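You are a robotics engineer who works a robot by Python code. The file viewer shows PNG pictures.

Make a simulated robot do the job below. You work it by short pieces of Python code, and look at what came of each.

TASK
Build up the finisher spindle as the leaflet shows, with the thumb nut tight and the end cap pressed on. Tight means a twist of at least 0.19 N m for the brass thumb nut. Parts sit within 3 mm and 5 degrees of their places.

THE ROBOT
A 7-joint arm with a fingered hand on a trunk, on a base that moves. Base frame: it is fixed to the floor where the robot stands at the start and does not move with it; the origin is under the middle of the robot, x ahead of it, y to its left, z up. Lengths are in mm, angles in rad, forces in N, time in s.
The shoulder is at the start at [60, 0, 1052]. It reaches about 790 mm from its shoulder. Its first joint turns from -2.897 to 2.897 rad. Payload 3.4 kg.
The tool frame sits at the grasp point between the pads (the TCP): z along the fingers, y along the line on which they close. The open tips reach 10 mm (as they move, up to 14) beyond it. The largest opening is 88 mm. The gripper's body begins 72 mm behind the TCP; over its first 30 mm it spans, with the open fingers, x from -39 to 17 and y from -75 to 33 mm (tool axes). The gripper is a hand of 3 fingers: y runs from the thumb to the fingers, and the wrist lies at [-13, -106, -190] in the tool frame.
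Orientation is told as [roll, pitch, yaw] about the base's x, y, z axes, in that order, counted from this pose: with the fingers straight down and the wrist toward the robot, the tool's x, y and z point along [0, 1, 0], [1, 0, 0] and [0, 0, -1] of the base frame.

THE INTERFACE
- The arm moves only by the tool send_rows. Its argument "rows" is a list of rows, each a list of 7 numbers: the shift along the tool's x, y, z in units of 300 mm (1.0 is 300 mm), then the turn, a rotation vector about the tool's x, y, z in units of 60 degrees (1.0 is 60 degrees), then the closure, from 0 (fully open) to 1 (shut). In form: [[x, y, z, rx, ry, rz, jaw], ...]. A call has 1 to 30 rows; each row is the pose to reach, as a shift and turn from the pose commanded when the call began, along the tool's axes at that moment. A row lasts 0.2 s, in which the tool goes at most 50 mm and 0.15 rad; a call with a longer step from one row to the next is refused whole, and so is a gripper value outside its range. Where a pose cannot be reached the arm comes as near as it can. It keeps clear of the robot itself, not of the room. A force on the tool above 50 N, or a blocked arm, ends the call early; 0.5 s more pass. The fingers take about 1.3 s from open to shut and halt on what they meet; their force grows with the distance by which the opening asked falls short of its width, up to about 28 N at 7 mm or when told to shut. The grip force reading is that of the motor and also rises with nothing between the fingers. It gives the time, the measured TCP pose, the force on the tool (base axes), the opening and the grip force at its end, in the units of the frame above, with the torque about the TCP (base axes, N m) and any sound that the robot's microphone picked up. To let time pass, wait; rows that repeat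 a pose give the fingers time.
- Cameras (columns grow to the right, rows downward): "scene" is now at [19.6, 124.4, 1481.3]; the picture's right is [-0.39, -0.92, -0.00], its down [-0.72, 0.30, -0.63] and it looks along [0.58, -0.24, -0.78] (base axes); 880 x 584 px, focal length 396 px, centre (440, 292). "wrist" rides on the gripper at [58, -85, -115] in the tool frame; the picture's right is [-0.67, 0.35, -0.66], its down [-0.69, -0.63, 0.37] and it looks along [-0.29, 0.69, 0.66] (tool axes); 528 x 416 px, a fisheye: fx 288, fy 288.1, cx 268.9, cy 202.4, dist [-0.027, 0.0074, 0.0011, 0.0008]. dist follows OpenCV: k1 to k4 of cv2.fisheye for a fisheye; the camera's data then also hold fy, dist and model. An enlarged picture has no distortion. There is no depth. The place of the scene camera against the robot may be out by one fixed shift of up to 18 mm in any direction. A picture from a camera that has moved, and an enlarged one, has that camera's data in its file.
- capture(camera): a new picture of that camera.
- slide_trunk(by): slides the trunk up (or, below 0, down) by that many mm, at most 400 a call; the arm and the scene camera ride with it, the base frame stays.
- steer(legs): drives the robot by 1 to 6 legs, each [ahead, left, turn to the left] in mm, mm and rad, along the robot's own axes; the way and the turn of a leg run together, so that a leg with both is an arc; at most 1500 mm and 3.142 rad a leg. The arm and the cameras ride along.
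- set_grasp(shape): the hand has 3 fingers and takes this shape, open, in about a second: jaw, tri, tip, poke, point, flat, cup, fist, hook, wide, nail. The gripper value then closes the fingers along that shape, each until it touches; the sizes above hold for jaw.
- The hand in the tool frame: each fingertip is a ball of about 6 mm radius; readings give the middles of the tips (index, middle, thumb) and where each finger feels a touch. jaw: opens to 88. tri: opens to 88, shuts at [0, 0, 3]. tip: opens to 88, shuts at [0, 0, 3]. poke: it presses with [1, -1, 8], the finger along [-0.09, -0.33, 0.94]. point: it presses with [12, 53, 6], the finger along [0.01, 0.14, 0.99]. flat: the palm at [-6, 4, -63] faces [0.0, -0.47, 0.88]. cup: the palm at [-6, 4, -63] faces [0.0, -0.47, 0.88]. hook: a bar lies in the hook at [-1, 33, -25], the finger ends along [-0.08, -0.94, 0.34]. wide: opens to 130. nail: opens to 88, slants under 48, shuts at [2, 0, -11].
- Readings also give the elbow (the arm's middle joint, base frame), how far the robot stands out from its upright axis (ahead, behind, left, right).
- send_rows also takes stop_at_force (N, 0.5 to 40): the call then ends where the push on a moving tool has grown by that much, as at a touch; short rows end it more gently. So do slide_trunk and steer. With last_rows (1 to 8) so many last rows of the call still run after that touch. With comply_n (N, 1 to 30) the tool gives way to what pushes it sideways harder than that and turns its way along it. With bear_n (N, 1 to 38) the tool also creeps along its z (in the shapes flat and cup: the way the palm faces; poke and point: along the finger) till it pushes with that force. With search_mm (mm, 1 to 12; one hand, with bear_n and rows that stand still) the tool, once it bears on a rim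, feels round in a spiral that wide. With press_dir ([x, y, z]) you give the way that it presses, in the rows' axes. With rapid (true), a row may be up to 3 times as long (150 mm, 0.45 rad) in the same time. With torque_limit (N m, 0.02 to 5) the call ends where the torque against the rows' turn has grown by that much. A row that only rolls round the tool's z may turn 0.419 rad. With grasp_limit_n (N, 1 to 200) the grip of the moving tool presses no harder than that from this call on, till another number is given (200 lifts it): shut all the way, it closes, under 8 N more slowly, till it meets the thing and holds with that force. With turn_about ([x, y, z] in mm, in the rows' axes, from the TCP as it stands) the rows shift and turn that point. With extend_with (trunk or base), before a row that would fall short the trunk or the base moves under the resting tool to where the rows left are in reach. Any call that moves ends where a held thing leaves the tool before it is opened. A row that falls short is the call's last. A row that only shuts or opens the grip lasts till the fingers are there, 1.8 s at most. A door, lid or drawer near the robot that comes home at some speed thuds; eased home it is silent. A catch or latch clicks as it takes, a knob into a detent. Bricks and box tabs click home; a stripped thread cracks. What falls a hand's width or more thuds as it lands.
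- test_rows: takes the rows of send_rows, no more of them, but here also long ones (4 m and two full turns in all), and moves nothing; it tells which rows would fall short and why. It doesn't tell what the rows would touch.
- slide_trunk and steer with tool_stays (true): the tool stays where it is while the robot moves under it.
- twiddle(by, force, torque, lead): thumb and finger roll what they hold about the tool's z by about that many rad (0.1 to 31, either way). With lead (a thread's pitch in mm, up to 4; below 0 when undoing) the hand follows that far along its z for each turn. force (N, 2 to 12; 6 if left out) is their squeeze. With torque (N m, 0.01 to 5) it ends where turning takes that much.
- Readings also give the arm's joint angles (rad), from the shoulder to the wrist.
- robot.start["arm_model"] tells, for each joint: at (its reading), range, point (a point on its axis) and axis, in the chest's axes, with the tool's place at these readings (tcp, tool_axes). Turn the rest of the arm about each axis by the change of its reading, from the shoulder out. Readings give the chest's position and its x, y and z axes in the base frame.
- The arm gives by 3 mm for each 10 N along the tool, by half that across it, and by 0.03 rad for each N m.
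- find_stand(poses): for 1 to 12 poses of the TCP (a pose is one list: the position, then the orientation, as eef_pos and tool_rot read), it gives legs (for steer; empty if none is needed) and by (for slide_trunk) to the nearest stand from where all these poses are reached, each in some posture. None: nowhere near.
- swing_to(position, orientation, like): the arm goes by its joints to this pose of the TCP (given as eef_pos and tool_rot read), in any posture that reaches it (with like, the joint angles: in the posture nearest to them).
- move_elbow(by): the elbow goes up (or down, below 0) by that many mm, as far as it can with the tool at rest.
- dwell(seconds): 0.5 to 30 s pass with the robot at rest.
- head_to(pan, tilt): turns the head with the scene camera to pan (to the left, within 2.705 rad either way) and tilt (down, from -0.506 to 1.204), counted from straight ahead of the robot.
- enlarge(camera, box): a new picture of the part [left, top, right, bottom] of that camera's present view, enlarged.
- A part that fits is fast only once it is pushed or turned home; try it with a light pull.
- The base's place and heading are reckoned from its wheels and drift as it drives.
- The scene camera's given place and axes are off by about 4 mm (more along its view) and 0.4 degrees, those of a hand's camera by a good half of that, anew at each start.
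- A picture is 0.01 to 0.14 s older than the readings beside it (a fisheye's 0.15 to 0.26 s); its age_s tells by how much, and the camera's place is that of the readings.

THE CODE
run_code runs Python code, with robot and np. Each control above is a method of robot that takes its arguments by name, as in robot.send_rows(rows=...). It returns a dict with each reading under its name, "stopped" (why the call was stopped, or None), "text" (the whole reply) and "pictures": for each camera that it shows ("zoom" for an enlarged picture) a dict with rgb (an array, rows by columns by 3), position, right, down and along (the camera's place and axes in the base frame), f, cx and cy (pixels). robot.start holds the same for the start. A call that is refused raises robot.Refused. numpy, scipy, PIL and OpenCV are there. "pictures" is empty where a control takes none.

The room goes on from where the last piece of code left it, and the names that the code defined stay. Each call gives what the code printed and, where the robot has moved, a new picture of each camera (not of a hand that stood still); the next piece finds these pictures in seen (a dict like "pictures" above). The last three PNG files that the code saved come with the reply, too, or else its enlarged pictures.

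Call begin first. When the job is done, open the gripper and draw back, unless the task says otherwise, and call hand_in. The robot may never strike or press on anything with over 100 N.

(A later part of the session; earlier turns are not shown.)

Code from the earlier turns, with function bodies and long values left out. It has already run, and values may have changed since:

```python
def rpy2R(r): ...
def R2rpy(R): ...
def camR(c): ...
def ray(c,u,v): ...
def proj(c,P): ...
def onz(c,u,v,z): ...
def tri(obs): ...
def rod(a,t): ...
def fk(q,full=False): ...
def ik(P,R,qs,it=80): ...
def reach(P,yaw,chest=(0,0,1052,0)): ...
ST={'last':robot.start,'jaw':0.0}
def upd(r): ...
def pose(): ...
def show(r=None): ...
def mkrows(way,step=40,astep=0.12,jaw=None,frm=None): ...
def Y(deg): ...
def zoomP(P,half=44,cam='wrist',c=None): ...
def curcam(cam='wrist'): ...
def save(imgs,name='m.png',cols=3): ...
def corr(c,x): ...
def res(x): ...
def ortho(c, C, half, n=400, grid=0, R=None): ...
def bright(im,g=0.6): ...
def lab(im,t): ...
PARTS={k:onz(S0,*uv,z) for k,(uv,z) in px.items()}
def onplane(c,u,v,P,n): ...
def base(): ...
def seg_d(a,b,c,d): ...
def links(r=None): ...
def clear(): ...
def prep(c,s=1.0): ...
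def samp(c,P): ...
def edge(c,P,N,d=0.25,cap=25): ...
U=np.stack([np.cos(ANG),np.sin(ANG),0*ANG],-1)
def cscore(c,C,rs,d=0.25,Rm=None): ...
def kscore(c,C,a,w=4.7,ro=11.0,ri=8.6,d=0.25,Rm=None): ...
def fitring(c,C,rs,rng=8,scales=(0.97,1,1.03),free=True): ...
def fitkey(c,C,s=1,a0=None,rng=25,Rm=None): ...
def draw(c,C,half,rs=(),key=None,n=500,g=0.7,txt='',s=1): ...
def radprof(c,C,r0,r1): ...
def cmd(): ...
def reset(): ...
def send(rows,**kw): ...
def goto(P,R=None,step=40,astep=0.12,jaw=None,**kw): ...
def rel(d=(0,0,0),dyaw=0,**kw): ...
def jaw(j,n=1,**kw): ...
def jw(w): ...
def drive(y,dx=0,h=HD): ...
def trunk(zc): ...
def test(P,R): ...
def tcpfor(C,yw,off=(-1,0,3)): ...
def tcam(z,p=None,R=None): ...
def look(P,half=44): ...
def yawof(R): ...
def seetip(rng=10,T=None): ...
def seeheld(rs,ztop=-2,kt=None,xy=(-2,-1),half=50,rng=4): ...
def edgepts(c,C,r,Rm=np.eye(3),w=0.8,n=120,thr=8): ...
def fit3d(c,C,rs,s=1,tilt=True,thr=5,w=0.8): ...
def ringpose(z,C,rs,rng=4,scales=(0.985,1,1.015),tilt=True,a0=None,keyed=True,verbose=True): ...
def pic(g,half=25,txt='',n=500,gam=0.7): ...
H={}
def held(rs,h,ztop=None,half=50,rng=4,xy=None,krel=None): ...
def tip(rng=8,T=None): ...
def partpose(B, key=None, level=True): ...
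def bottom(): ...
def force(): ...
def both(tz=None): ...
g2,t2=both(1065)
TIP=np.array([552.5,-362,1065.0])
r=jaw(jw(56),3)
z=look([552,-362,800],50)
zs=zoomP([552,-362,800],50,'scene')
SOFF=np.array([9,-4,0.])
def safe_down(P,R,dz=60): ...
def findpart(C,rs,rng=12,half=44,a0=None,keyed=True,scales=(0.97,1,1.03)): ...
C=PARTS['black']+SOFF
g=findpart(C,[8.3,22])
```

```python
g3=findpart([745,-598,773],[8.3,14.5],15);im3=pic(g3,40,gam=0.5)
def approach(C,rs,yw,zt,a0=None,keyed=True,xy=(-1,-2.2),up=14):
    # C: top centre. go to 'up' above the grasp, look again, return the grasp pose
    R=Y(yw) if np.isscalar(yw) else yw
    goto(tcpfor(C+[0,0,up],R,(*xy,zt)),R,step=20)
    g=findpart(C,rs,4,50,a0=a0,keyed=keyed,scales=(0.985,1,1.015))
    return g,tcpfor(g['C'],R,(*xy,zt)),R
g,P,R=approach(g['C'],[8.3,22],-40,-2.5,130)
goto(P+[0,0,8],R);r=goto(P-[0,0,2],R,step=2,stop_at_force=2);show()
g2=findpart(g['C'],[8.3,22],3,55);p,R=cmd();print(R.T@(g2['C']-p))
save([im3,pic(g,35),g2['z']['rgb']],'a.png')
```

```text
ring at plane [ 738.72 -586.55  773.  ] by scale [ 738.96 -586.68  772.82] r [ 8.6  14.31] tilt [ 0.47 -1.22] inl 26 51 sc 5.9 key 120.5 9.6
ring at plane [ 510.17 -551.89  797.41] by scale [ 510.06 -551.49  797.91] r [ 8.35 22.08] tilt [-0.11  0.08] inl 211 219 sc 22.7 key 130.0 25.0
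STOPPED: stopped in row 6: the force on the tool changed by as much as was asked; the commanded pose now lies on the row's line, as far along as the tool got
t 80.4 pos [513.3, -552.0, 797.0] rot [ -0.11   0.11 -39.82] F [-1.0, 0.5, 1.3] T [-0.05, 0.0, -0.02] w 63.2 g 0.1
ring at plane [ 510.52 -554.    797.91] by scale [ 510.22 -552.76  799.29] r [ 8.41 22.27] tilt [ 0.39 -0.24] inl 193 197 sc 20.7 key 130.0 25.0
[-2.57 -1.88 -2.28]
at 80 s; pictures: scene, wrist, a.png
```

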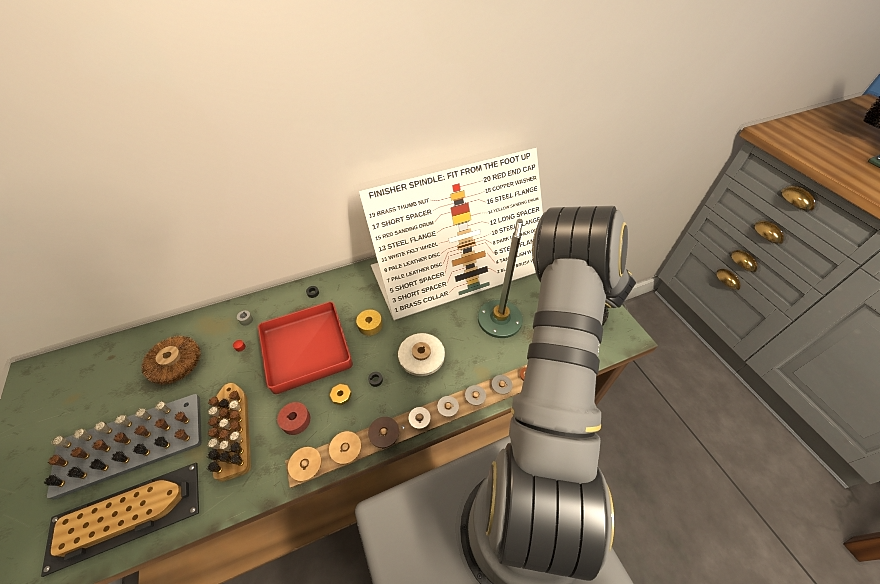

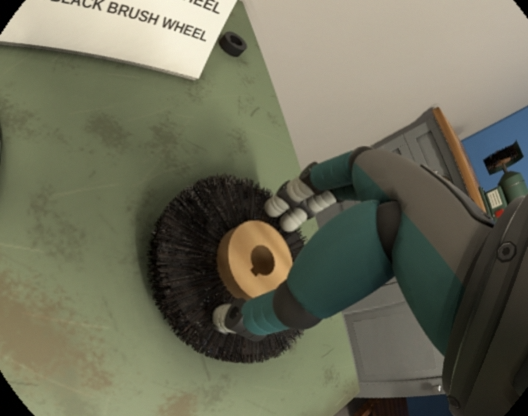

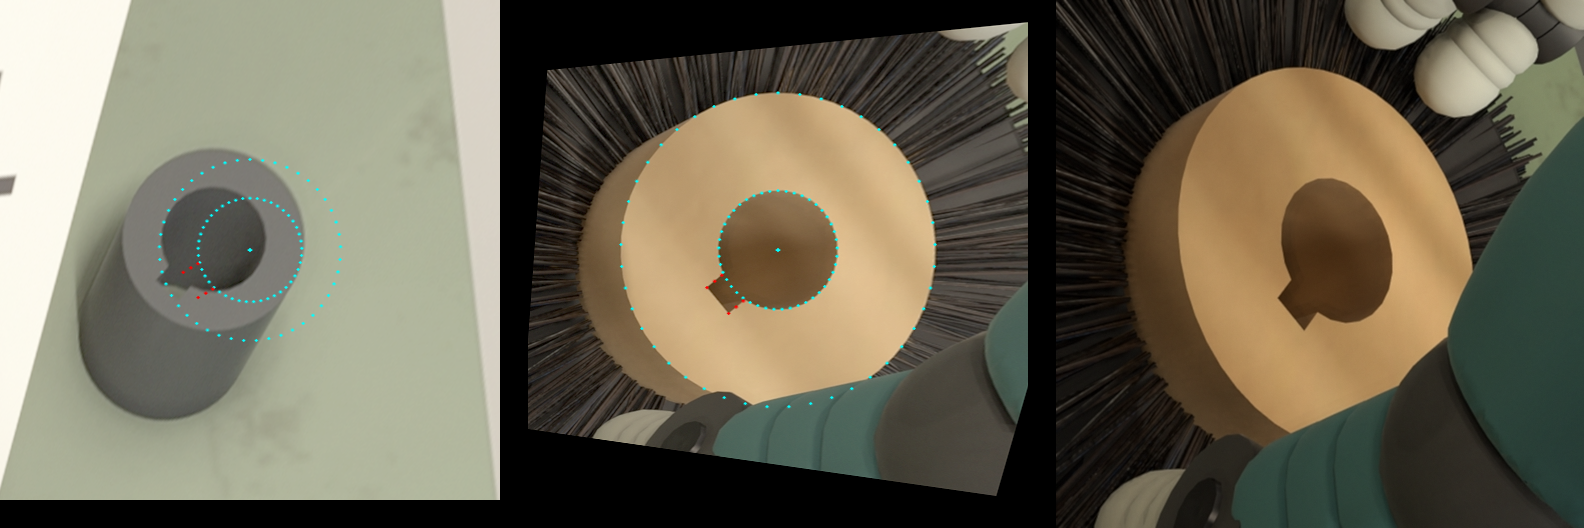

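```python
p,R=cmd();rel(R@np.array([-1.2,0,-0.6]))
def grip(n=15):
    jaw(1,1,grasp_limit_n=n);r=jaw(1,2);print('w',r['width'],'g',r['grasp_force'],r['fingertips'],r.get('touch'),r['mean force'])
grip(20)
rel([0,0,30],step=8);print(force())
g=held([8.3,22],36,ztop=-2)
rel([0,0,150]);print(clear());goto([cmd()[0][0],cmd()[0][1],1170]);
P,R=partpose(TIP+[0,0,70]);print(yawof(R),test(P,R))
save([pic(g,35)],'a.png')
```

```text
w 34.3 g 13.9 [[5.7, 22.0, 3.4], [-9.1, 22.5, 3.1], [-0.8, -27.3, 2.8]] [[4.1, 19.5, 2.7], [-8.1, 19.7, 2.6], [-1.0, -23.1, 3.7]] [-0.01, -0.5, -0.01]
[-0.04  0.35 -0.81]
ring at plane [ 507.7  -552.21  829.87] by scale [ 507.79 -552.58  829.45] r [ 8.29 21.91] tilt [-0.35 -0.77] inl 167 175 sc 18.2 key 131.0 25.0
  in tool [-2.61 -3.32 -1.57] n [-0.87  0.2 ] krel 170.9
[376, 213, 195, 190]
15.121225222255884 every row is in reach
fingertips at the last pose, as now bent (base frame): [[574.0, -348.0, 1166.0], [579.0, -362.0, 1166.0], [529.0, -365.0, 1166.0]]
at 89 s; pictures: scene, wrist, a.png
```

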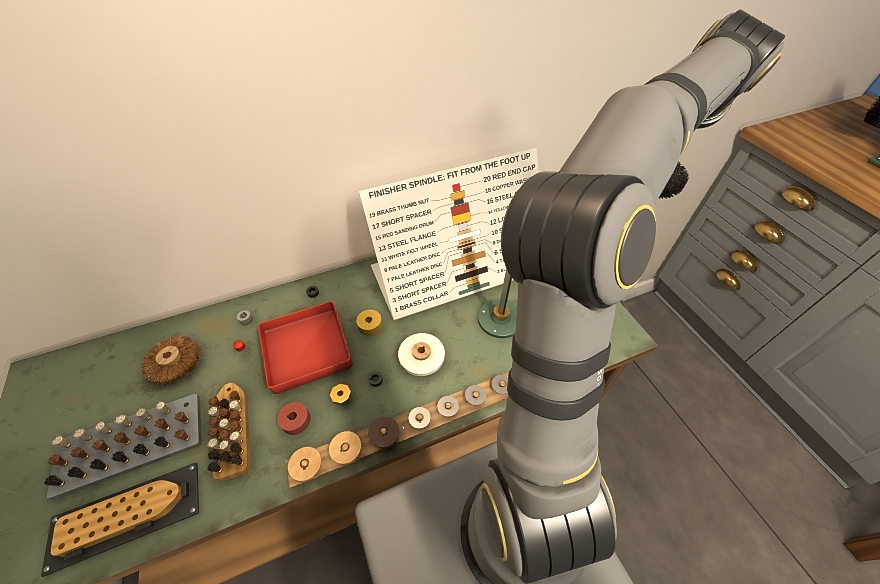

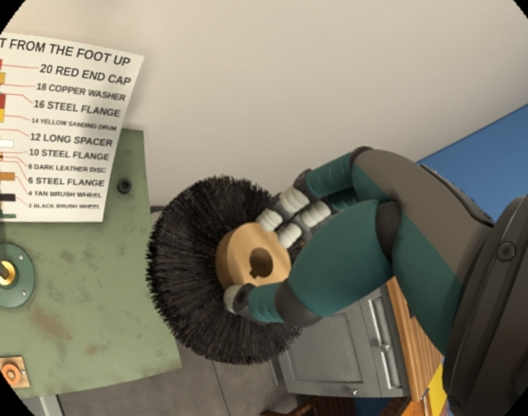

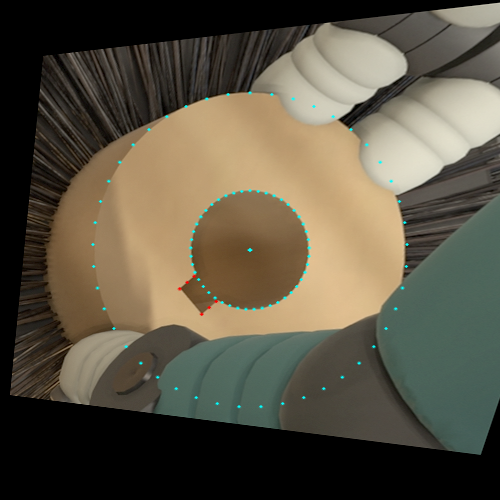

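```python
def sight(off=(0,0),up=30,rng=10):
    global TIP
    P,R=partpose(TIP+[0,0,up]);d=R@np.array([off[0],off[1],0]);d[2]=0
    goto(np.r_[(P-d)[:2],max(cmd()[0][2],P[2])],R);goto(P-d,R,step=20)
    g=held(H['rs'],H['h'],krel=H['krel']);t=tip(rng)
    return g,t
def lower(T,zb,step=3,fl=2.5,tries=4):
    # lower the part's bottom to zb, giving way sideways at touches
    for i in range(tries):
        b=bottom()
        if b[2]-zb<0.5:return True
        r=rel([0,0,zb-b[2]],step=step,stop_at_force=fl)
        f=force()-F0;b=bottom();print('   bottom',b,'depth',round(T[2]-b[2],1),'F',f,'T',ST['last']['torque'])
        if not r['stopped']:return True
        fh=np.hypot(*f[:2])
        if fh>0.8: rel(np.r_[f[:2]/fh*(1.3 if T[2]-b[2]<30 else 0.6),0.3])
        elif f[2]>1.0: return False
    return False
g,t=sight((35,-50),20)
save([pic(g,35),pic(t)],'a.png')
```

```text
ring at plane [ 609.63 -382.6  1121.34] by scale [ 609.65 -382.61 1121.31] r [ 8.3  21.99] tilt [ 0.12 -0.34] inl 167 176 sc 19.0 key 187.4 24.9
  in tool [-2.78 -3.36 -1.54] n [-1.2   0.22] krel 172.4
ring at plane [ 544.15 -361.93 1065.  ] by scale [ 543.52 -361.54 1068.45] r [5.11] tilt [0. 0.] inl 34 71 sc 17.4 key None 0.0
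at 93 s; pictures: scene, wrist, a.png
```

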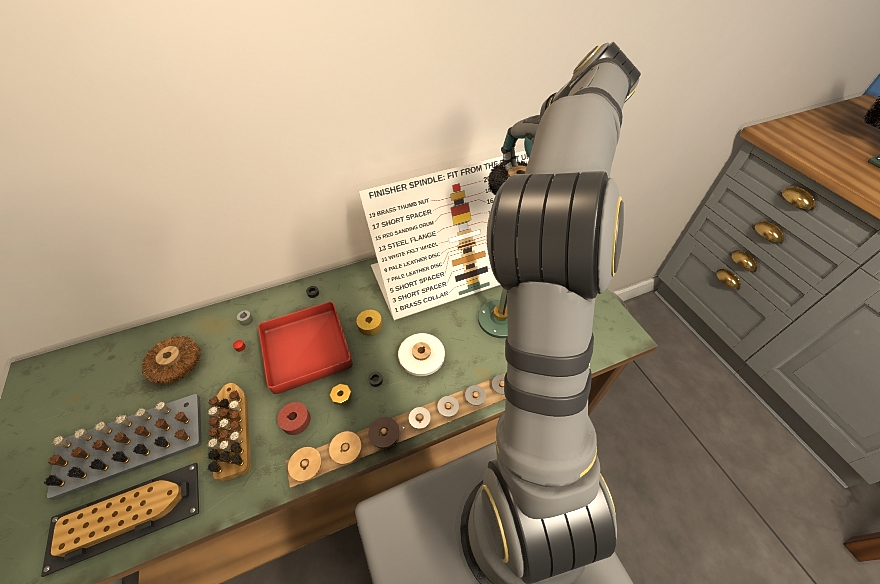

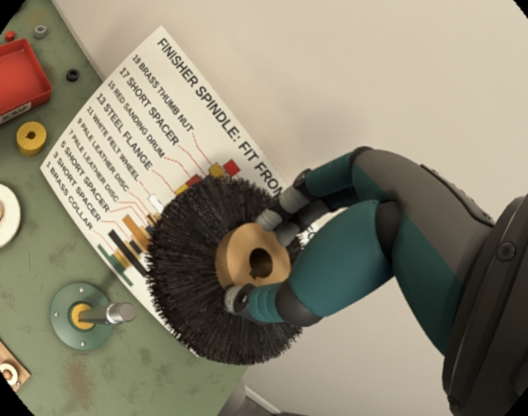

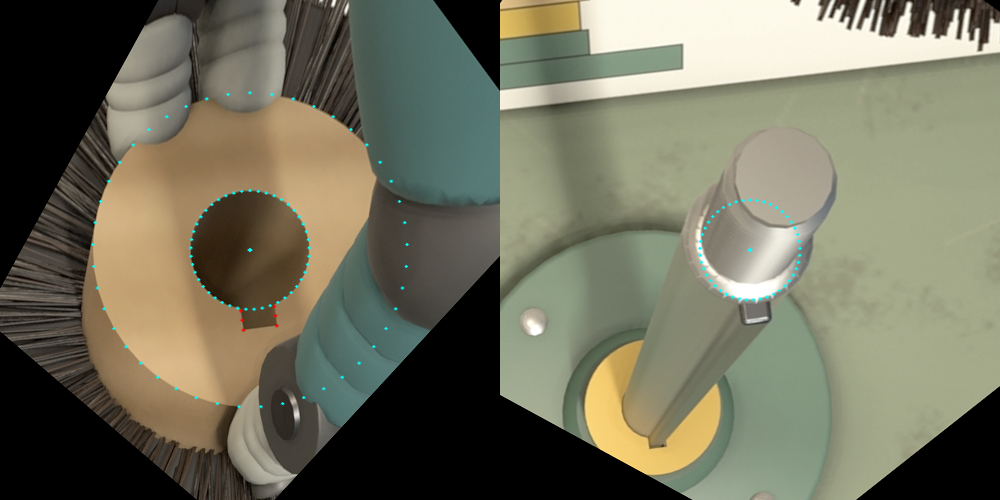

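```python
def fittip(z,T,rng=10):
    T=np.array(T,float);t=np.arange(-rng,rng+.01,0.4);G=T+np.stack(list(np.meshgrid(t,t,indexing='ij'))+[np.zeros((len(t),len(t)))],-1)
    S=cscore(z,G,[5.0],0.35)
    I=samp(z,G[...,None,:]+np.vstack([U[::6]*4.2,U[::10]*2.5]));sd=I.std(-2).sum(-1)
    S2=S-0.7*sd;i=np.unravel_index(S2.argmax(),S.shape)
    f=fit3d(z,G[i],[5.0],1,tilt=False,thr=2,w=0.5);s=f['r'][0]/5
    Cs=z['position']+(f['C']-z['position'])/s
    print('tip plane',f['C'],'scale',Cs,'r',f['r'],'inl',f['inl'],'sc',round(S[i],1),'sd',round(float(sd[i]),1))
    return dict(C=Cs,Cp=f['C'],key=None,z=z,rs=[5.0],inl=f['inl'],sd=sd[i])
def tip(rng=10,T=None):
    T=TIP if T is None else T
    return fittip(look(T-[0,0,5],44),T,rng)
t=tip();T=(t['C']+t['Cp'])/2
save([pic(t)],'a.png')
```

```text
tip plane [ 551.6 -365.4 1065. ] scale [ 552.14 -365.72 1062.61] r [4.93] inl 88 sc 17.0 sd 11.7
at 93 s; pictures: a.png
```

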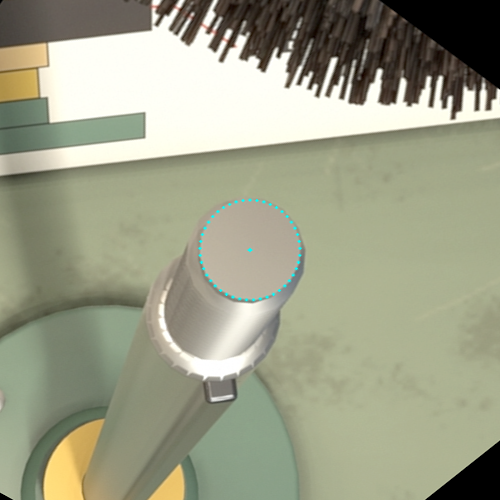

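```python
goto(*partpose(T+[0,0,15]),step=15);goto(*partpose(T+[0,0,4]),step=10);F0=force();print(F0)
ok=lower(T,T[2]-29);print(ok)
g=held(H['rs'],H['h'],krel=H['krel'])
save([pic(g,25)],'a.png')
```

```text
[-0.03 -0.09 -0.95]
   bottom [ 551.28 -365.67 1034.98] depth 28.8 F [-0.57  0.23  0.27] T [0.01, 0.0, -0.01]
True
ring at plane [ 551.07 -365.46 1070.98] by scale [ 551.05 -365.45 1071.  ] r [ 8.32 22.  ] tilt [-0.13  0.28] inl 169 178 sc 18.5 key 185.5 24.9
  in tool [-2.48 -3.53 -1.57] n [-0.86  0.14] krel 171.9
at 100 s; pictures: scene, wrist, a.png
```

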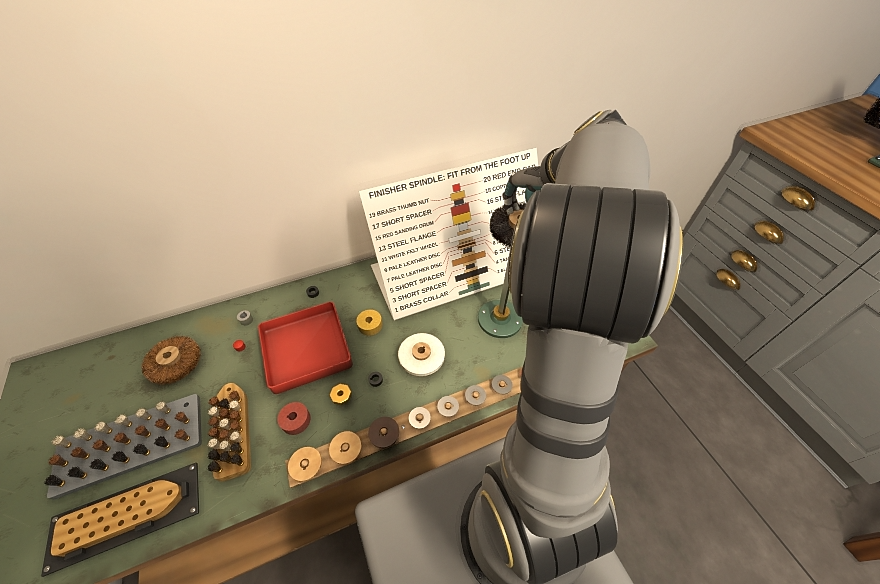

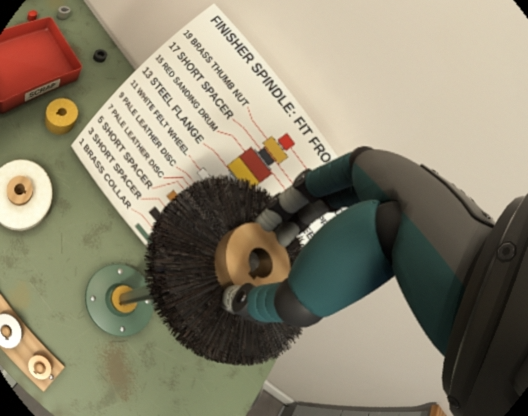

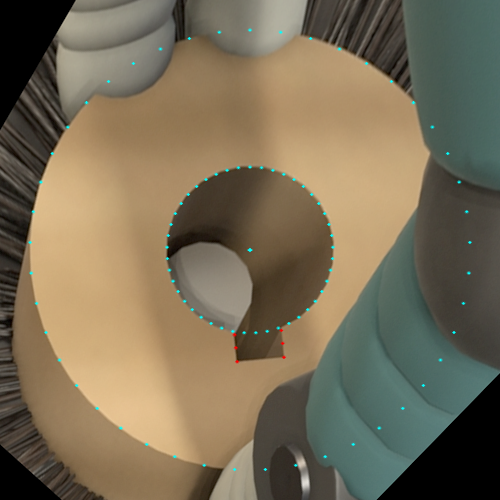

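```python
show();print(cmd()[0])
rel([0.6,1.9,-2]);print(force()-F0)
g=held(H['rs'],H['h'],krel=H['krel']);t=fittip(g['z'],np.r_[g['C'][:2],T[2]],3);print(t['C']-g['C'])
ok=lower(T,T[2]-52,step=2,fl=3);print(ok)
g2=held(H['rs'],H['h'],krel=H['krel'])
save([pic(g,15),pic(t,15),pic(g2,25)],'a.png')
```

```text
t 99.5 pos [551.8, -362.6, 1070.0] rot [-1.09 -0.23 13.64] F [0.5, -0.2, -0.4] T [0.01, 0.0, -0.01] w 32.0 g 19.9
[ 553.91 -362.23 1069.39]
[ 0.15  0.   -0.23]
ring at plane [ 551.48 -363.52 1069.28] by scale [ 551.41 -363.5  1069.36] r [ 8.32 22.01] tilt [-0.11  0.33] inl 169 183 sc 19.1 key 185.5 24.9
  in tool [-2.45 -3.58 -1.65] n [-0.82  0.18] krel 171.9
tip plane [ 553.78 -363.87 1063.8 ] scale [ 552.55 -363.33 1065.28] r [5.06] inl 115 sc 24.4 sd 9.6
[ 1.14  0.16 -4.08]
   bottom [ 551.63 -363.53 1011.98] depth 51.8 F [-1.26 -0.69  0.24] T [0.01, 0.04, -0.02]
True
ring at plane [ 551.2  -363.73 1047.98] by scale [ 551.2  -363.73 1047.97] r [ 8.31 21.99] tilt [-0.04  0.92] inl 119 148 sc 16.1 key 185.0 23.9
  in tool [-2.76 -4.03 -1.63] n [-0.27  0.37] krel 171.4
at 104 s; pictures: scene, wrist, a.png
```

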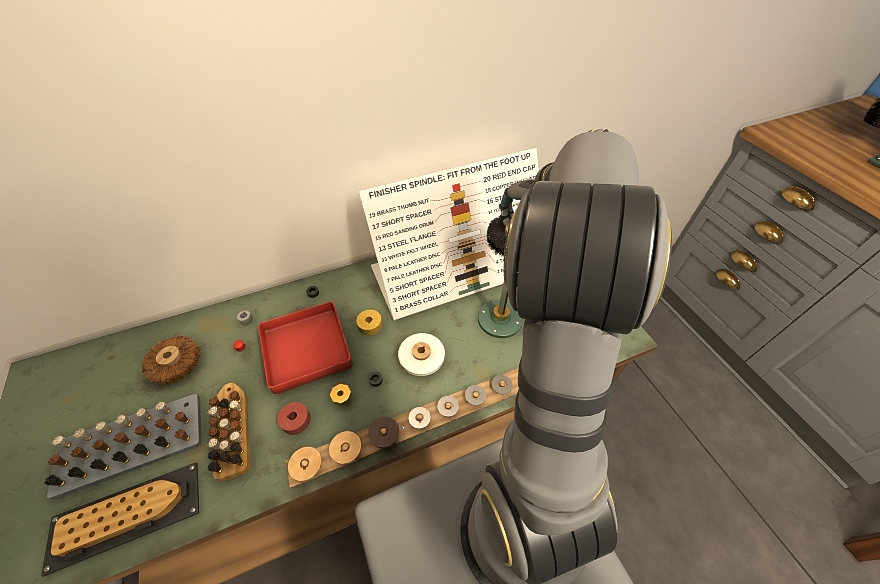

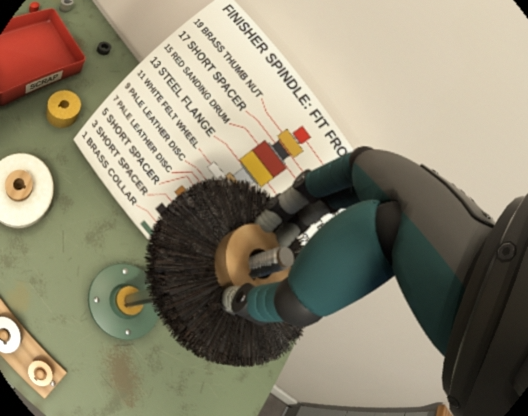

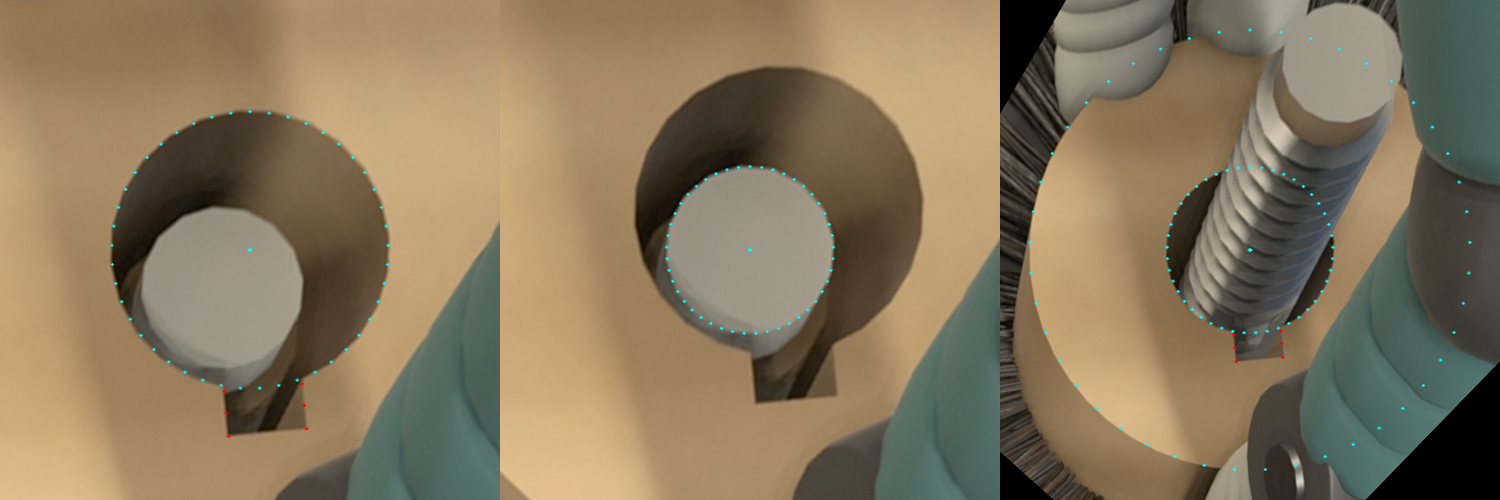

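```python
def release(w,top):
    r=jaw(jw(w),4);print('released',[l for l in r['text'].split('\n') if 'heard' in l])
    p,R=cmd();goto([p[0],p[1],1120],R,step=20)
def stackpic(zc,half=60):
    zs=zoomP([552,-363,zc],half,'scene');z=look([552,-363,zc],max(50,half))
    return [z['rgb'],zs['rgb']]
rel([-0.3,-0.1,0]);ok=lower(T,T[2]-76,step=3,fl=3);print(ok)
if ok: release(62,0)
goto([480,-250,1130],-30)
save(stackpic(820),'a.png')
```

```text
bottom [ 551.13 -364.2   987.7 ] depth 76.1 F [-1.77  0.37  1.22] T [-0.01, 0.05, -0.04]
True
released []
at 113 s; pictures: scene, wrist, a.png
```

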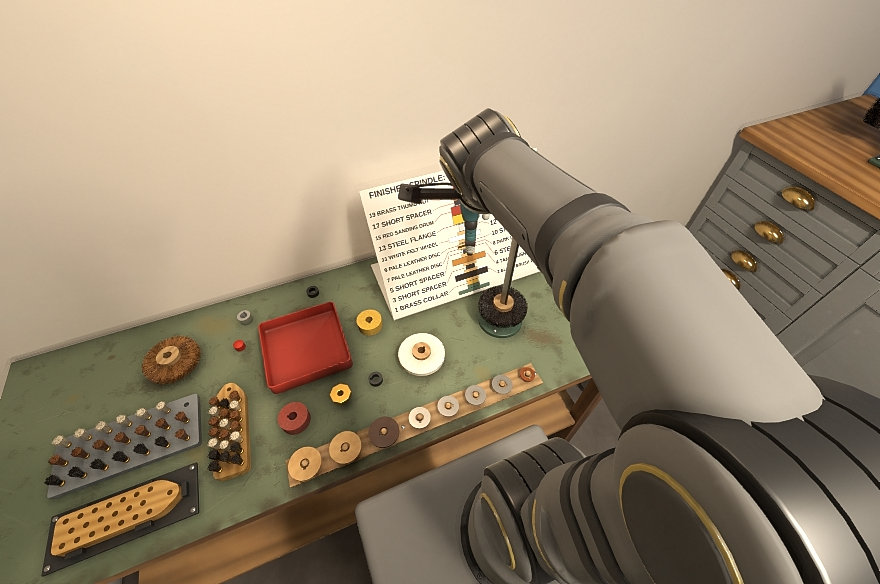

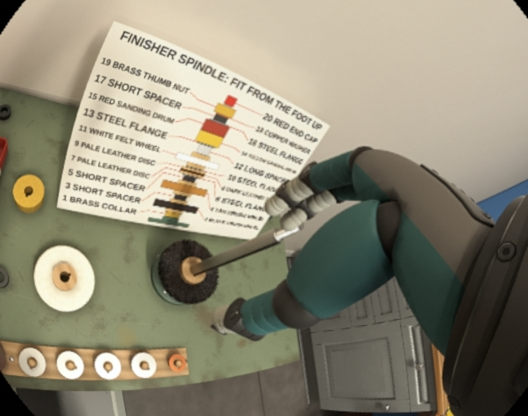

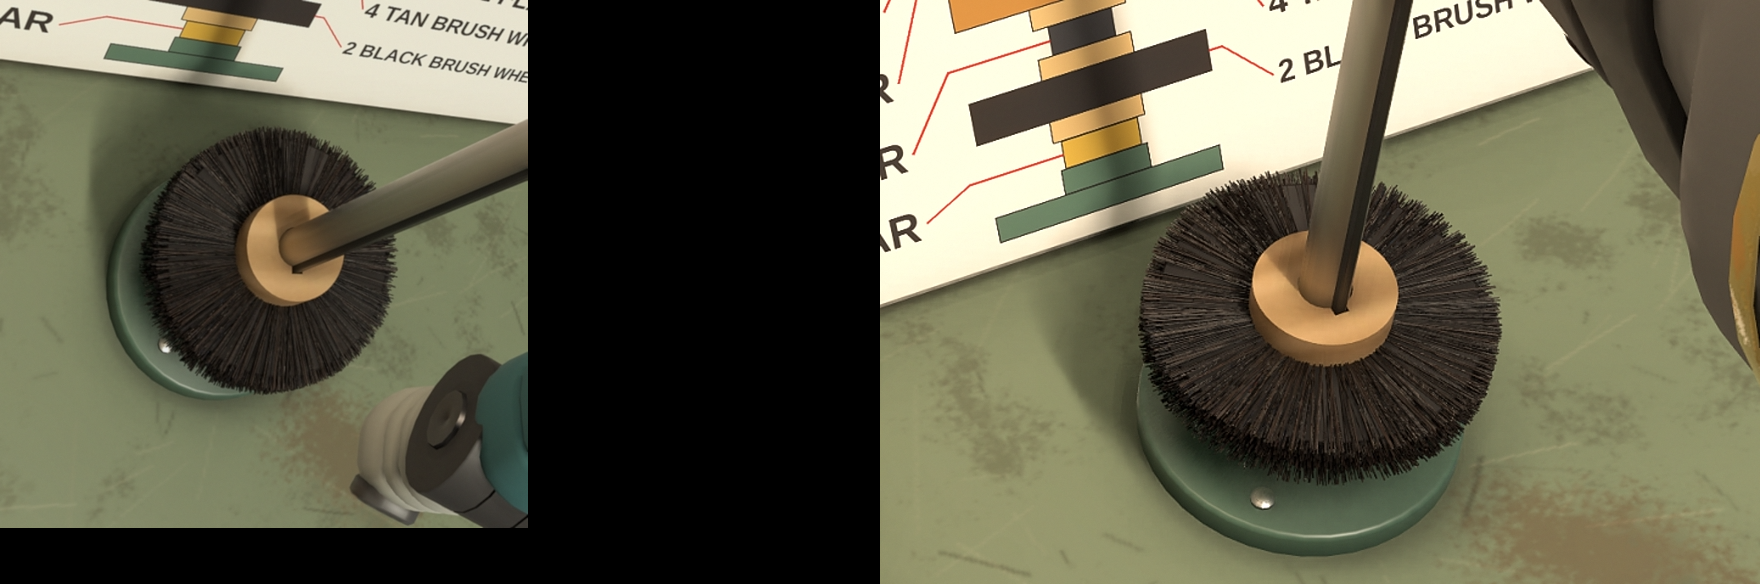

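```python
def stacktop(zc,r,rng=8):
    z=look([TIP[0],TIP[1],zc],50);g=ringpose(z,[TIP[0],TIP[1],zc],[r],rng,scales=(0.98,1,1.02),keyed=False);return g
g0=stacktop(831,22)
C=PARTS['sp2']+SOFF;C[2]=773
goto([C[0],C[1],1120],-60,jaw=jw(46))
print(test(C,-60))
safe_down(C+[0,0,45],-60)
g=findpart(C,[8.3,14.5]);save([pic(g0,35),pic(g,25,gam=0.5)],'a.png')
```

```text
ring at plane [ 547.06 -360.79  831.  ] by scale [ 546.48 -359.73  833.13] r [22.11] tilt [ 0.59 -0.43] inl 83 103 sc 21.1 key None 0.0
every row is in reach
fingertips at the last pose, as now bent (base frame): [[502.0, -78.0, 769.0], [489.0, -85.0, 769.0], [468.0, -30.0, 769.0]]
clear [406, 382, 372, 313]
ring at plane [480.67 -54.02 773.  ] by scale [480.67 -54.05 772.95] r [ 8.31 14.49] tilt [0.23 0.13] inl 202 207 sc 20.4 key 90.0 14.1
at 121 s; pictures: scene, wrist, a.png
```

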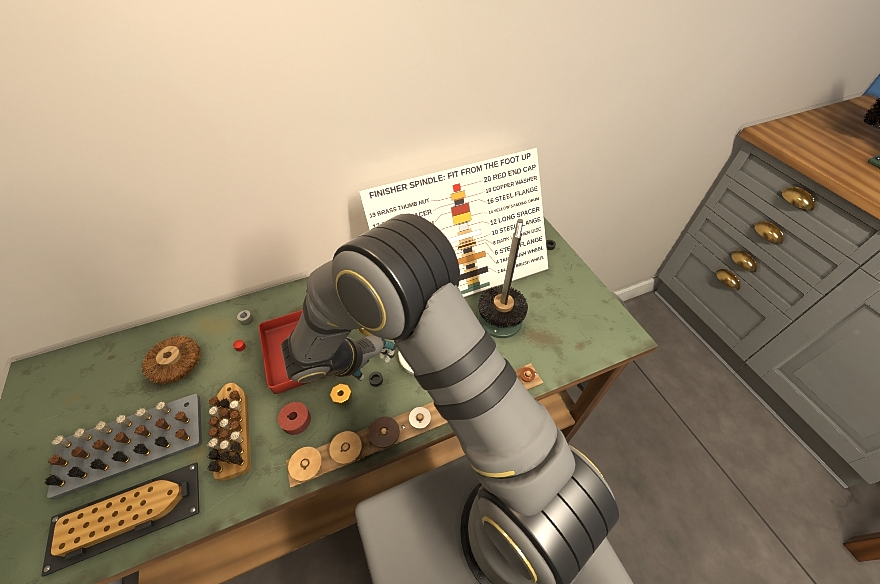

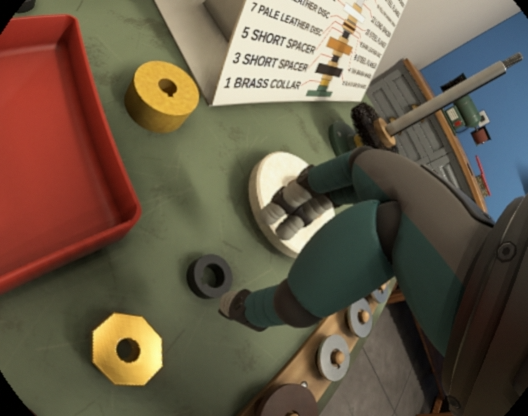

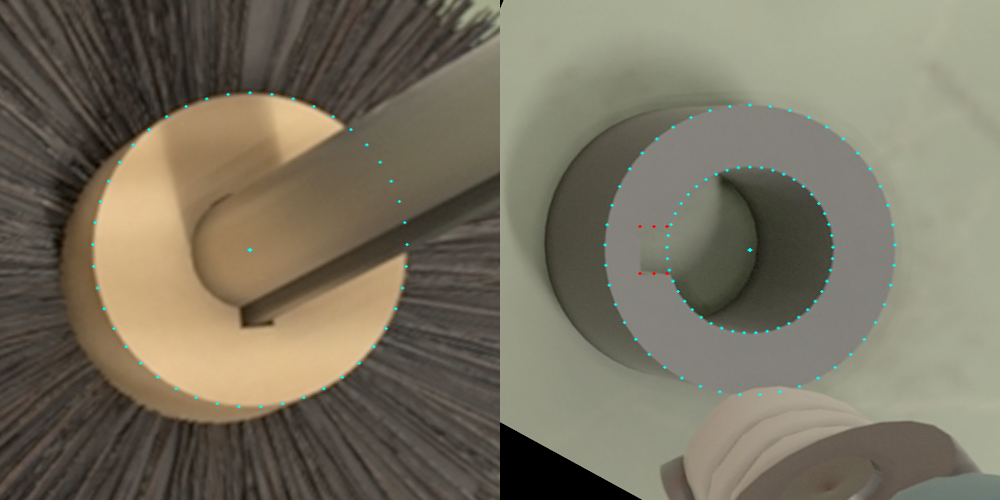

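```python
def pick(g,yw,h,zt,touch=True,n=15,lift=30,xy=(-1.5,-2.5)):
    rs=g['rs']
    g,P,R=approach(g['C'],rs,yw,zt,g['key'],xy=xy)
    if touch:
        goto(P+[0,0,7],R);r=goto(P-[0,0,3],R,step=2,stop_at_force=2)
        if r['stopped']: rel([0,0,0.6])
    else:
        r=goto(P,R,step=3,stop_at_force=2.5)
    p,R=cmd();g2=findpart(g['C'],rs,3,50,a0=g['key'],scales=(0.985,1,1.015));t=R.T@(g2['C']-p);print('pre-grip in tool',t)
    e=t-np.array([*xy,zt]);
    if touch:e[2]=0
    if np.abs(e).max()>0.9 and np.abs(e).max()<5: rel(R@e)
    grip(n)
    rel([0,0,lift],step=8);print('F',force())
    g3=held(rs,h,ztop=t[2] if touch else zt,krel=g['key']-yawof(R));return g3
def carry(y=None,zs=None):
    p,R=cmd();zs=zs or 1110+H['h']
    goto([p[0],p[1],p[2]+100]);print(clear());goto([p[0],p[1],zs])
g=pick(g,-60,12,-4.5)
carry()
print(test(*partpose(TIP+[0,0,35])))
save([pic(g,25,gam=0.5)],'a.png')
```

```text
ring at plane [480.44 -52.3  772.95] by scale [480.41 -52.57 772.62] r [ 8.29 14.45] tilt [ 0.13 -0.07] inl 202 209 sc 21.4 key 90.0 14.5
STOPPED: stopped in row 5: the force on the tool changed by as much as was asked; the commanded pose now lies on the row's line, as far along as the tool got
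ring at plane [479.83 -53.93 772.62] by scale [480.02 -52.12 774.56] r [ 8.46 14.75] tilt [ 0.1  -0.04] inl 223 228 sc 22.8 key 90.0 16.5
pre-grip in tool [-1.48 -2.66 -4.99]
w 22.8 g 10.3 [[5.3, 16.1, 2.9], [-8.9, 16.9, 2.5], [0.0, -18.8, 1.8]] [[4.7, 12.4, 3.1], [-7.6, 12.6, 2.5], [-1.0, -15.1, 2.1]] [0.17, 0.14, -0.25]
F [-0.16 -0.22 -0.39]
ring at plane [479.73 -53.76 805.1 ] by scale [479.73 -53.82 805.04] r [ 8.33 14.47] tilt [-0.32 -1.1 ] inl 177 192 sc 19.8 key 89.5 24.5
  in tool [-2.24 -2.03 -4.93] n [-0.72  0.79] krel 149.5
[429, 396, 372, 314]
every row is in reach
fingertips at the last pose, as now bent (base frame): [[561.0, -345.0, 1105.0], [571.0, -357.0, 1105.0], [537.0, -369.0, 1106.0]]
at 132 s; pictures: scene, wrist, a.png
```

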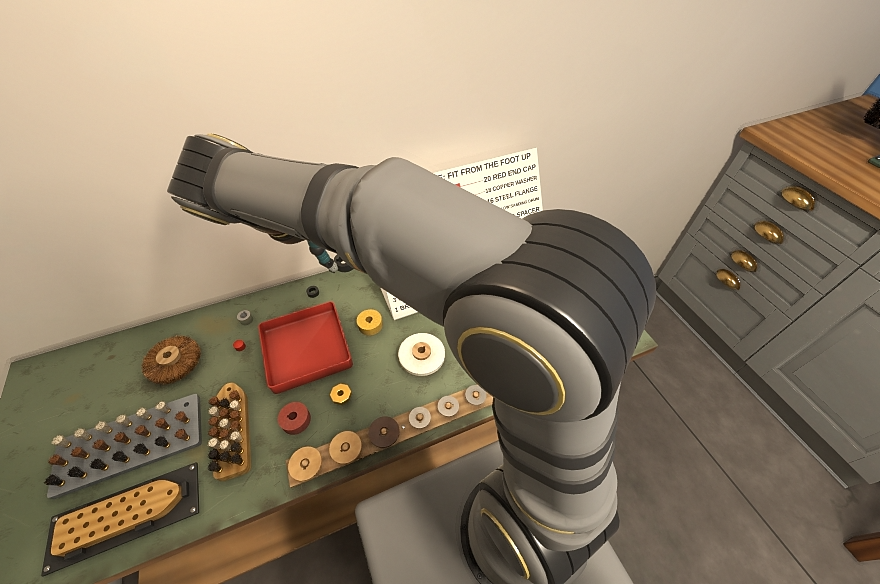

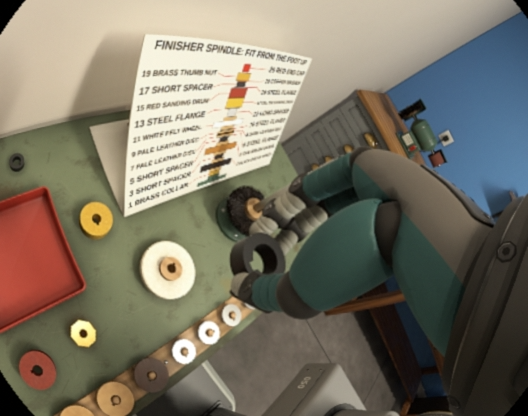

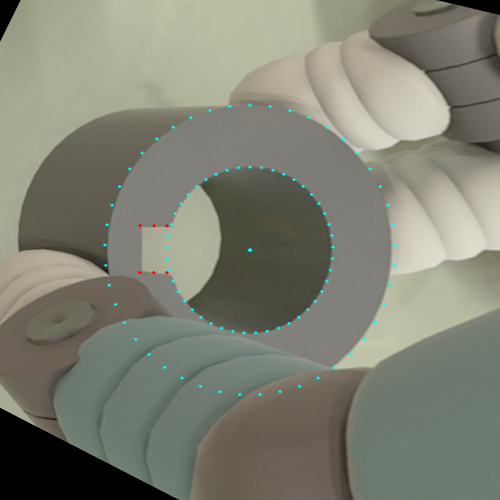

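```python
def centre(T,rng=4,gain=1.0):
    g=held(H['rs'],H['h'],krel=H['krel'],rng=2)
    t=fittip(g['z'],np.r_[g['C'][:2],T[2]],rng)
    Tn=0.6*t['C']+0.4*t['Cp'];e=Tn-g['C'];print('   tip - top',e)
    good=t['inl']>70 and np.hypot(*e[:2])<3.6 and abs(t['C'][2]-T[2])<5
    if good: rel([e[0]*gain,e[1]*gain,0])
    else: print('   NOT USED')
    return g,t,(Tn if good else T),good
def thread(T):
    global F0
    goto(*partpose(T+[0,0,12]),step=15);goto(*partpose(T+[0,0,4]),step=10);F0=force()
    ok=lower(T,T[2]-min(H['h']+1,31))
    if not ok: print('BLOCKED');return T,False,[]
    g,t,T,good=centre(T)
    return T,good,[pic(g,20,gam=0.55),pic(t,15,gam=0.55)]
TIP=np.array([552,-363.5,1064.5])
g,t=sight((0,0),35);T=(t['C']+t['Cp'])/2
ims=[pic(t)]
if t['inl']>70:
    T,good,im=thread(T);ims+=im
    if good:
        ok=lower(T,T[2]-28);ok=ok and lower(T,T[2]-55,step=2,fl=3);print(ok)
        ims.append(look(cmd()[0],55)['rgb'])
save(ims,'a.png',2)
```

```text
ring at plane [ 551.88 -364.18 1111.43] by scale [ 551.79 -364.18 1111.52] r [ 8.36 14.48] tilt [-0.44  0.  ] inl 160 188 sc 18.4 key 186.5 25.0
  in tool [-2.19 -2.78 -5.03] n [-0.46  0.41] krel 150.0
tip plane [ 552.   -363.25 1064.5 ] scale [ 551.82 -363.25 1064.77] r [5.01] inl 107 sc 23.2 sd 3.9
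   bottom [ 551.14 -362.55 1051.43] depth 13.2 F [-0.05 -0.29  0.34] T [0.02, -0.03, -0.02]
ring at plane [ 551.21 -362.79 1063.43] by scale [ 550.44 -362.78 1064.23] r [ 8.41 14.58] tilt [0.25 0.51] inl 120 168 sc 15.9 key 184.9 15.3
  in tool [-1.95 -3.47 -5.83] n [-0.1   0.89] krel 149.0
tip plane [ 554.09 -365.3  1064.63] scale [ 552.58 -365.24 1066.15] r [5.07] inl 118 sc 24.8 sd 3.2
   tip - top [ 2.74 -2.48  1.32]
   NOT USED
at 142 s; pictures: scene, wrist, a.png
```

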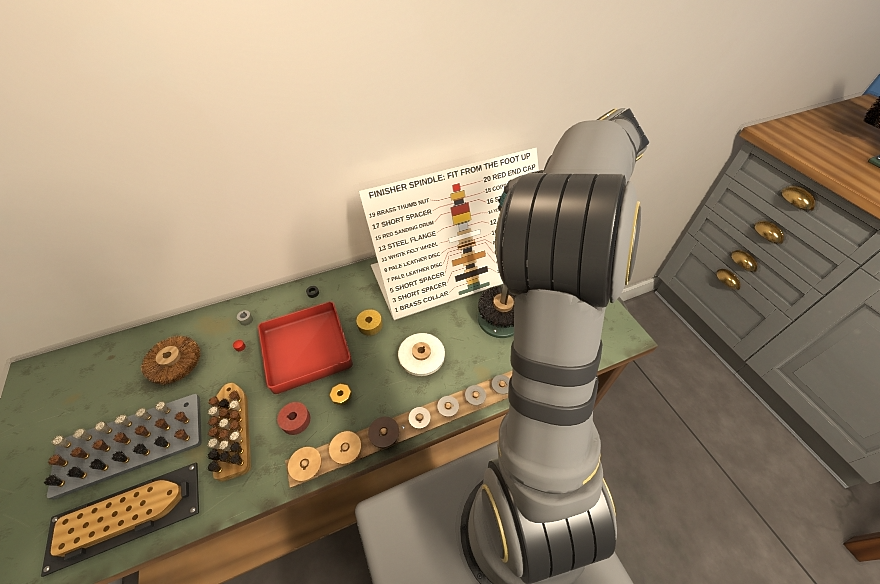

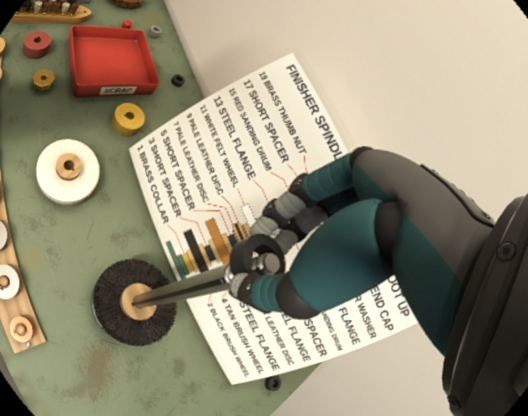

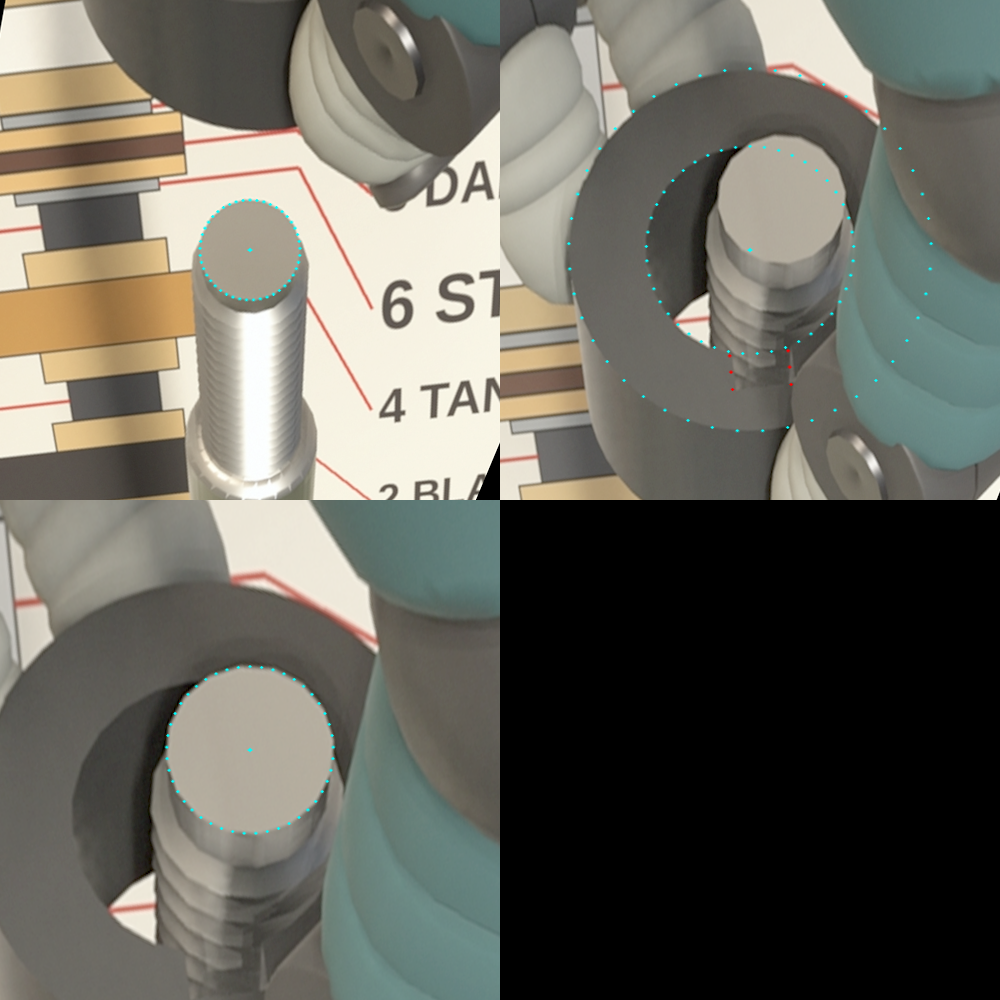

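```python
def centre(T,rng=4):
    H0=dict(H)
    g=held(H['rs'],H['h'],krel=H['krel'],rng=2)
    if g['inl']<150 or np.linalg.norm(H['t']-H0['t'])>2.5: H.update(H0)
    else: H.update({k:H0[k] for k in('k','krel','n')})
    p,R=cmd();Ct=p+R@H['t']
    t=fittip(g['z'],np.r_[Ct[:2],T[2]],rng)
    Tn=0.7*t['C']+0.3*t['Cp'];e=Tn-Ct
    v=(Ct-g['z']['position'])[:2];v/=np.linalg.norm(v);w=np.array([-v[1],v[0]])
    ep=np.clip(e[:2]@w,-2.5,2.5);m=np.sqrt(max(2.6**2-ep**2,0.25));ev=np.clip(0.8*(e[:2]@v),-m,m);d=ep*w+ev*v
    good=t['inl']>70 and np.hypot(*e[:2])<4.5 and abs(t['C'][2]-T[2])<5
    print('   tip - top',e,'move',d,good)
    if good: rel([d[0],d[1],0])
    return g,t,(Tn if good else T),good
H['t']=np.array([-2.2,-2.8,-5.0])
rel([0.6,-2.2,0]);g,t,T,good=centre(T);ims=[pic(g,20,gam=.55)]
if good:
    ok=lower(T,T[2]-28);ok=ok and lower(T,T[2]-55,step=2,fl=3);print(ok)
    ims.append(look(cmd()[0],55)['rgb'])
save(ims,'a.png',2)
```

```text
ring at plane [ 551.6  -364.74 1063.2 ] by scale [ 551.37 -364.74 1063.43] r [ 8.36 14.51] tilt [0.   0.12] inl 120 168 sc 16.9 key 187.4 15.6
  in tool [-2.21 -3.   -5.23] n [-0.23  0.46] krel 151.5
tip plane [ 554.25 -366.43 1064.63] scale [ 552.83 -366.39 1066.06] r [5.07] inl 115 sc 24.7 sd 3.2
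   tip - top [ 1.72 -1.79  2.44] move [ 1.37 -1.78] True
   bottom [ 552.54 -366.45 1037.75] depth 27.9 F [-0.11  0.77 -0.02] T [-0.03, 0.0, -0.01]
STOPPED: stopped in row 7: the force on the tool changed by as much as was asked; the commanded pose now lies on the row's line, as far along as the tool got
   bottom [ 552.6  -364.71 1032.29] depth 33.3 F [-1.33  0.33  2.16] T [-0.01, 0.03, 0.01]
STOPPED: stopped in row 3: the force on the tool changed by as much as was asked; the commanded pose now lies on the row's line, as far along as the tool got
   bottom [ 551.1  -364.81 1032.59] depth 33.0 F [-1.45  2.55 -0.75] T [0.02, -0.01, 0.01]
STOPPED: stopped in row 12: the force on the tool changed by as much as was asked; the commanded pose now lies on the row's line, as far along as the tool got
   bottom [ 551.69 -364.43 1009.6 ] depth 56.0 F [-2.49  1.31  0.94] T [0.02, 0.0, -0.01]
True
at 156 s; pictures: scene, wrist, a.png
```

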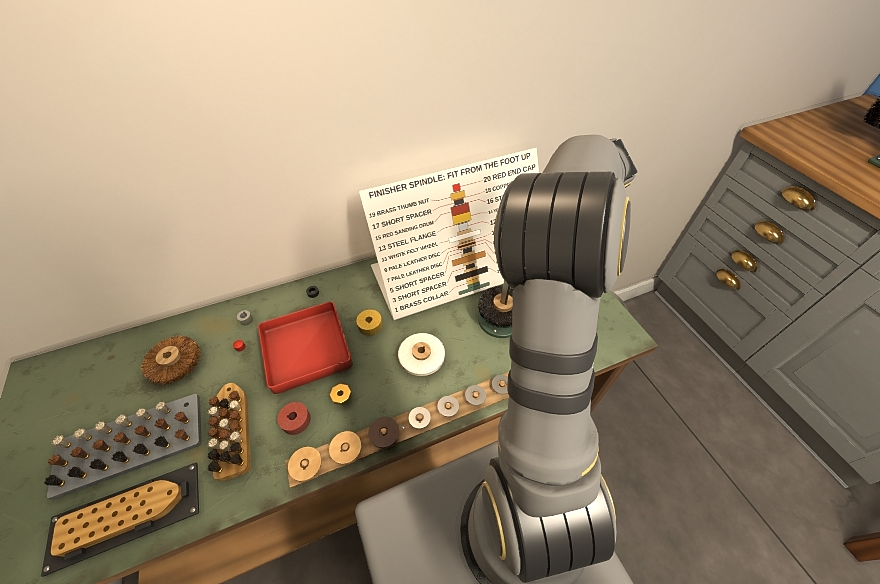

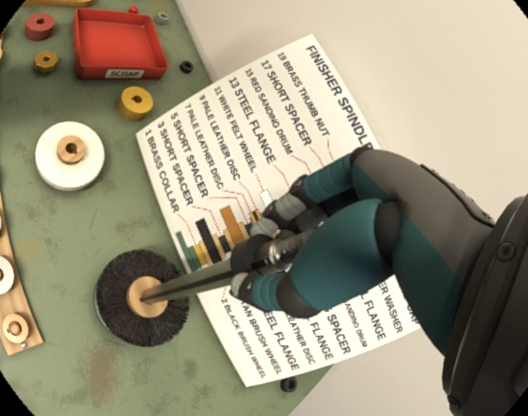

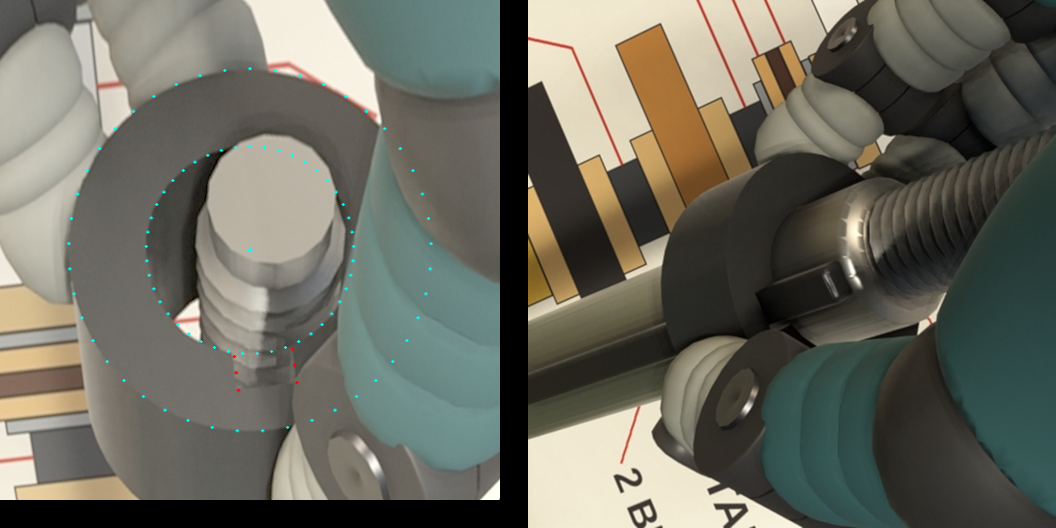

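```python
release(46,0)
goto([490,-300,1130],-20);g0=stacktop(844,14.5);ims=[pic(g0,35,gam=.5)]
goto([480,-180,1130],-40);drive(300)
C=PARTS['tan']+SOFF;C[2]=797
print(test(C,-60))
goto([C[0]-60,C[1],1000],-60,jaw=jw(62))
safe_down(C+[0,0,50],-60)
g=findpart(C,[8.3,22]);save(ims+[pic(g,35)],'a.png')
```

```text
released ['heard: thud']
ring at plane [ 549.19 -360.1   844.  ] by scale [ 549.79 -360.84  841.97] r [14.43] tilt [ 0.57 -0.27] inl 66 77 sc 14.0 key None 0.0
base [7.3, 302.5, 0.126] tcp [420.2, 326.1, 1130.5]
every row is in reach
fingertips at the last pose, as now bent (base frame): [[659.0, 329.0, 794.0], [646.0, 321.0, 794.0], [625.0, 377.0, 793.0]]
clear [761, 759, 766, 722]
ring at plane [640.91 356.82 797.  ] by scale [640.87 356.28 796.1 ] r [ 8.26 21.88] tilt [-0.08 -0.04] inl 228 231 sc 24.0 key 53.5 25.0
at 171 s; pictures: scene, wrist, a.png
```

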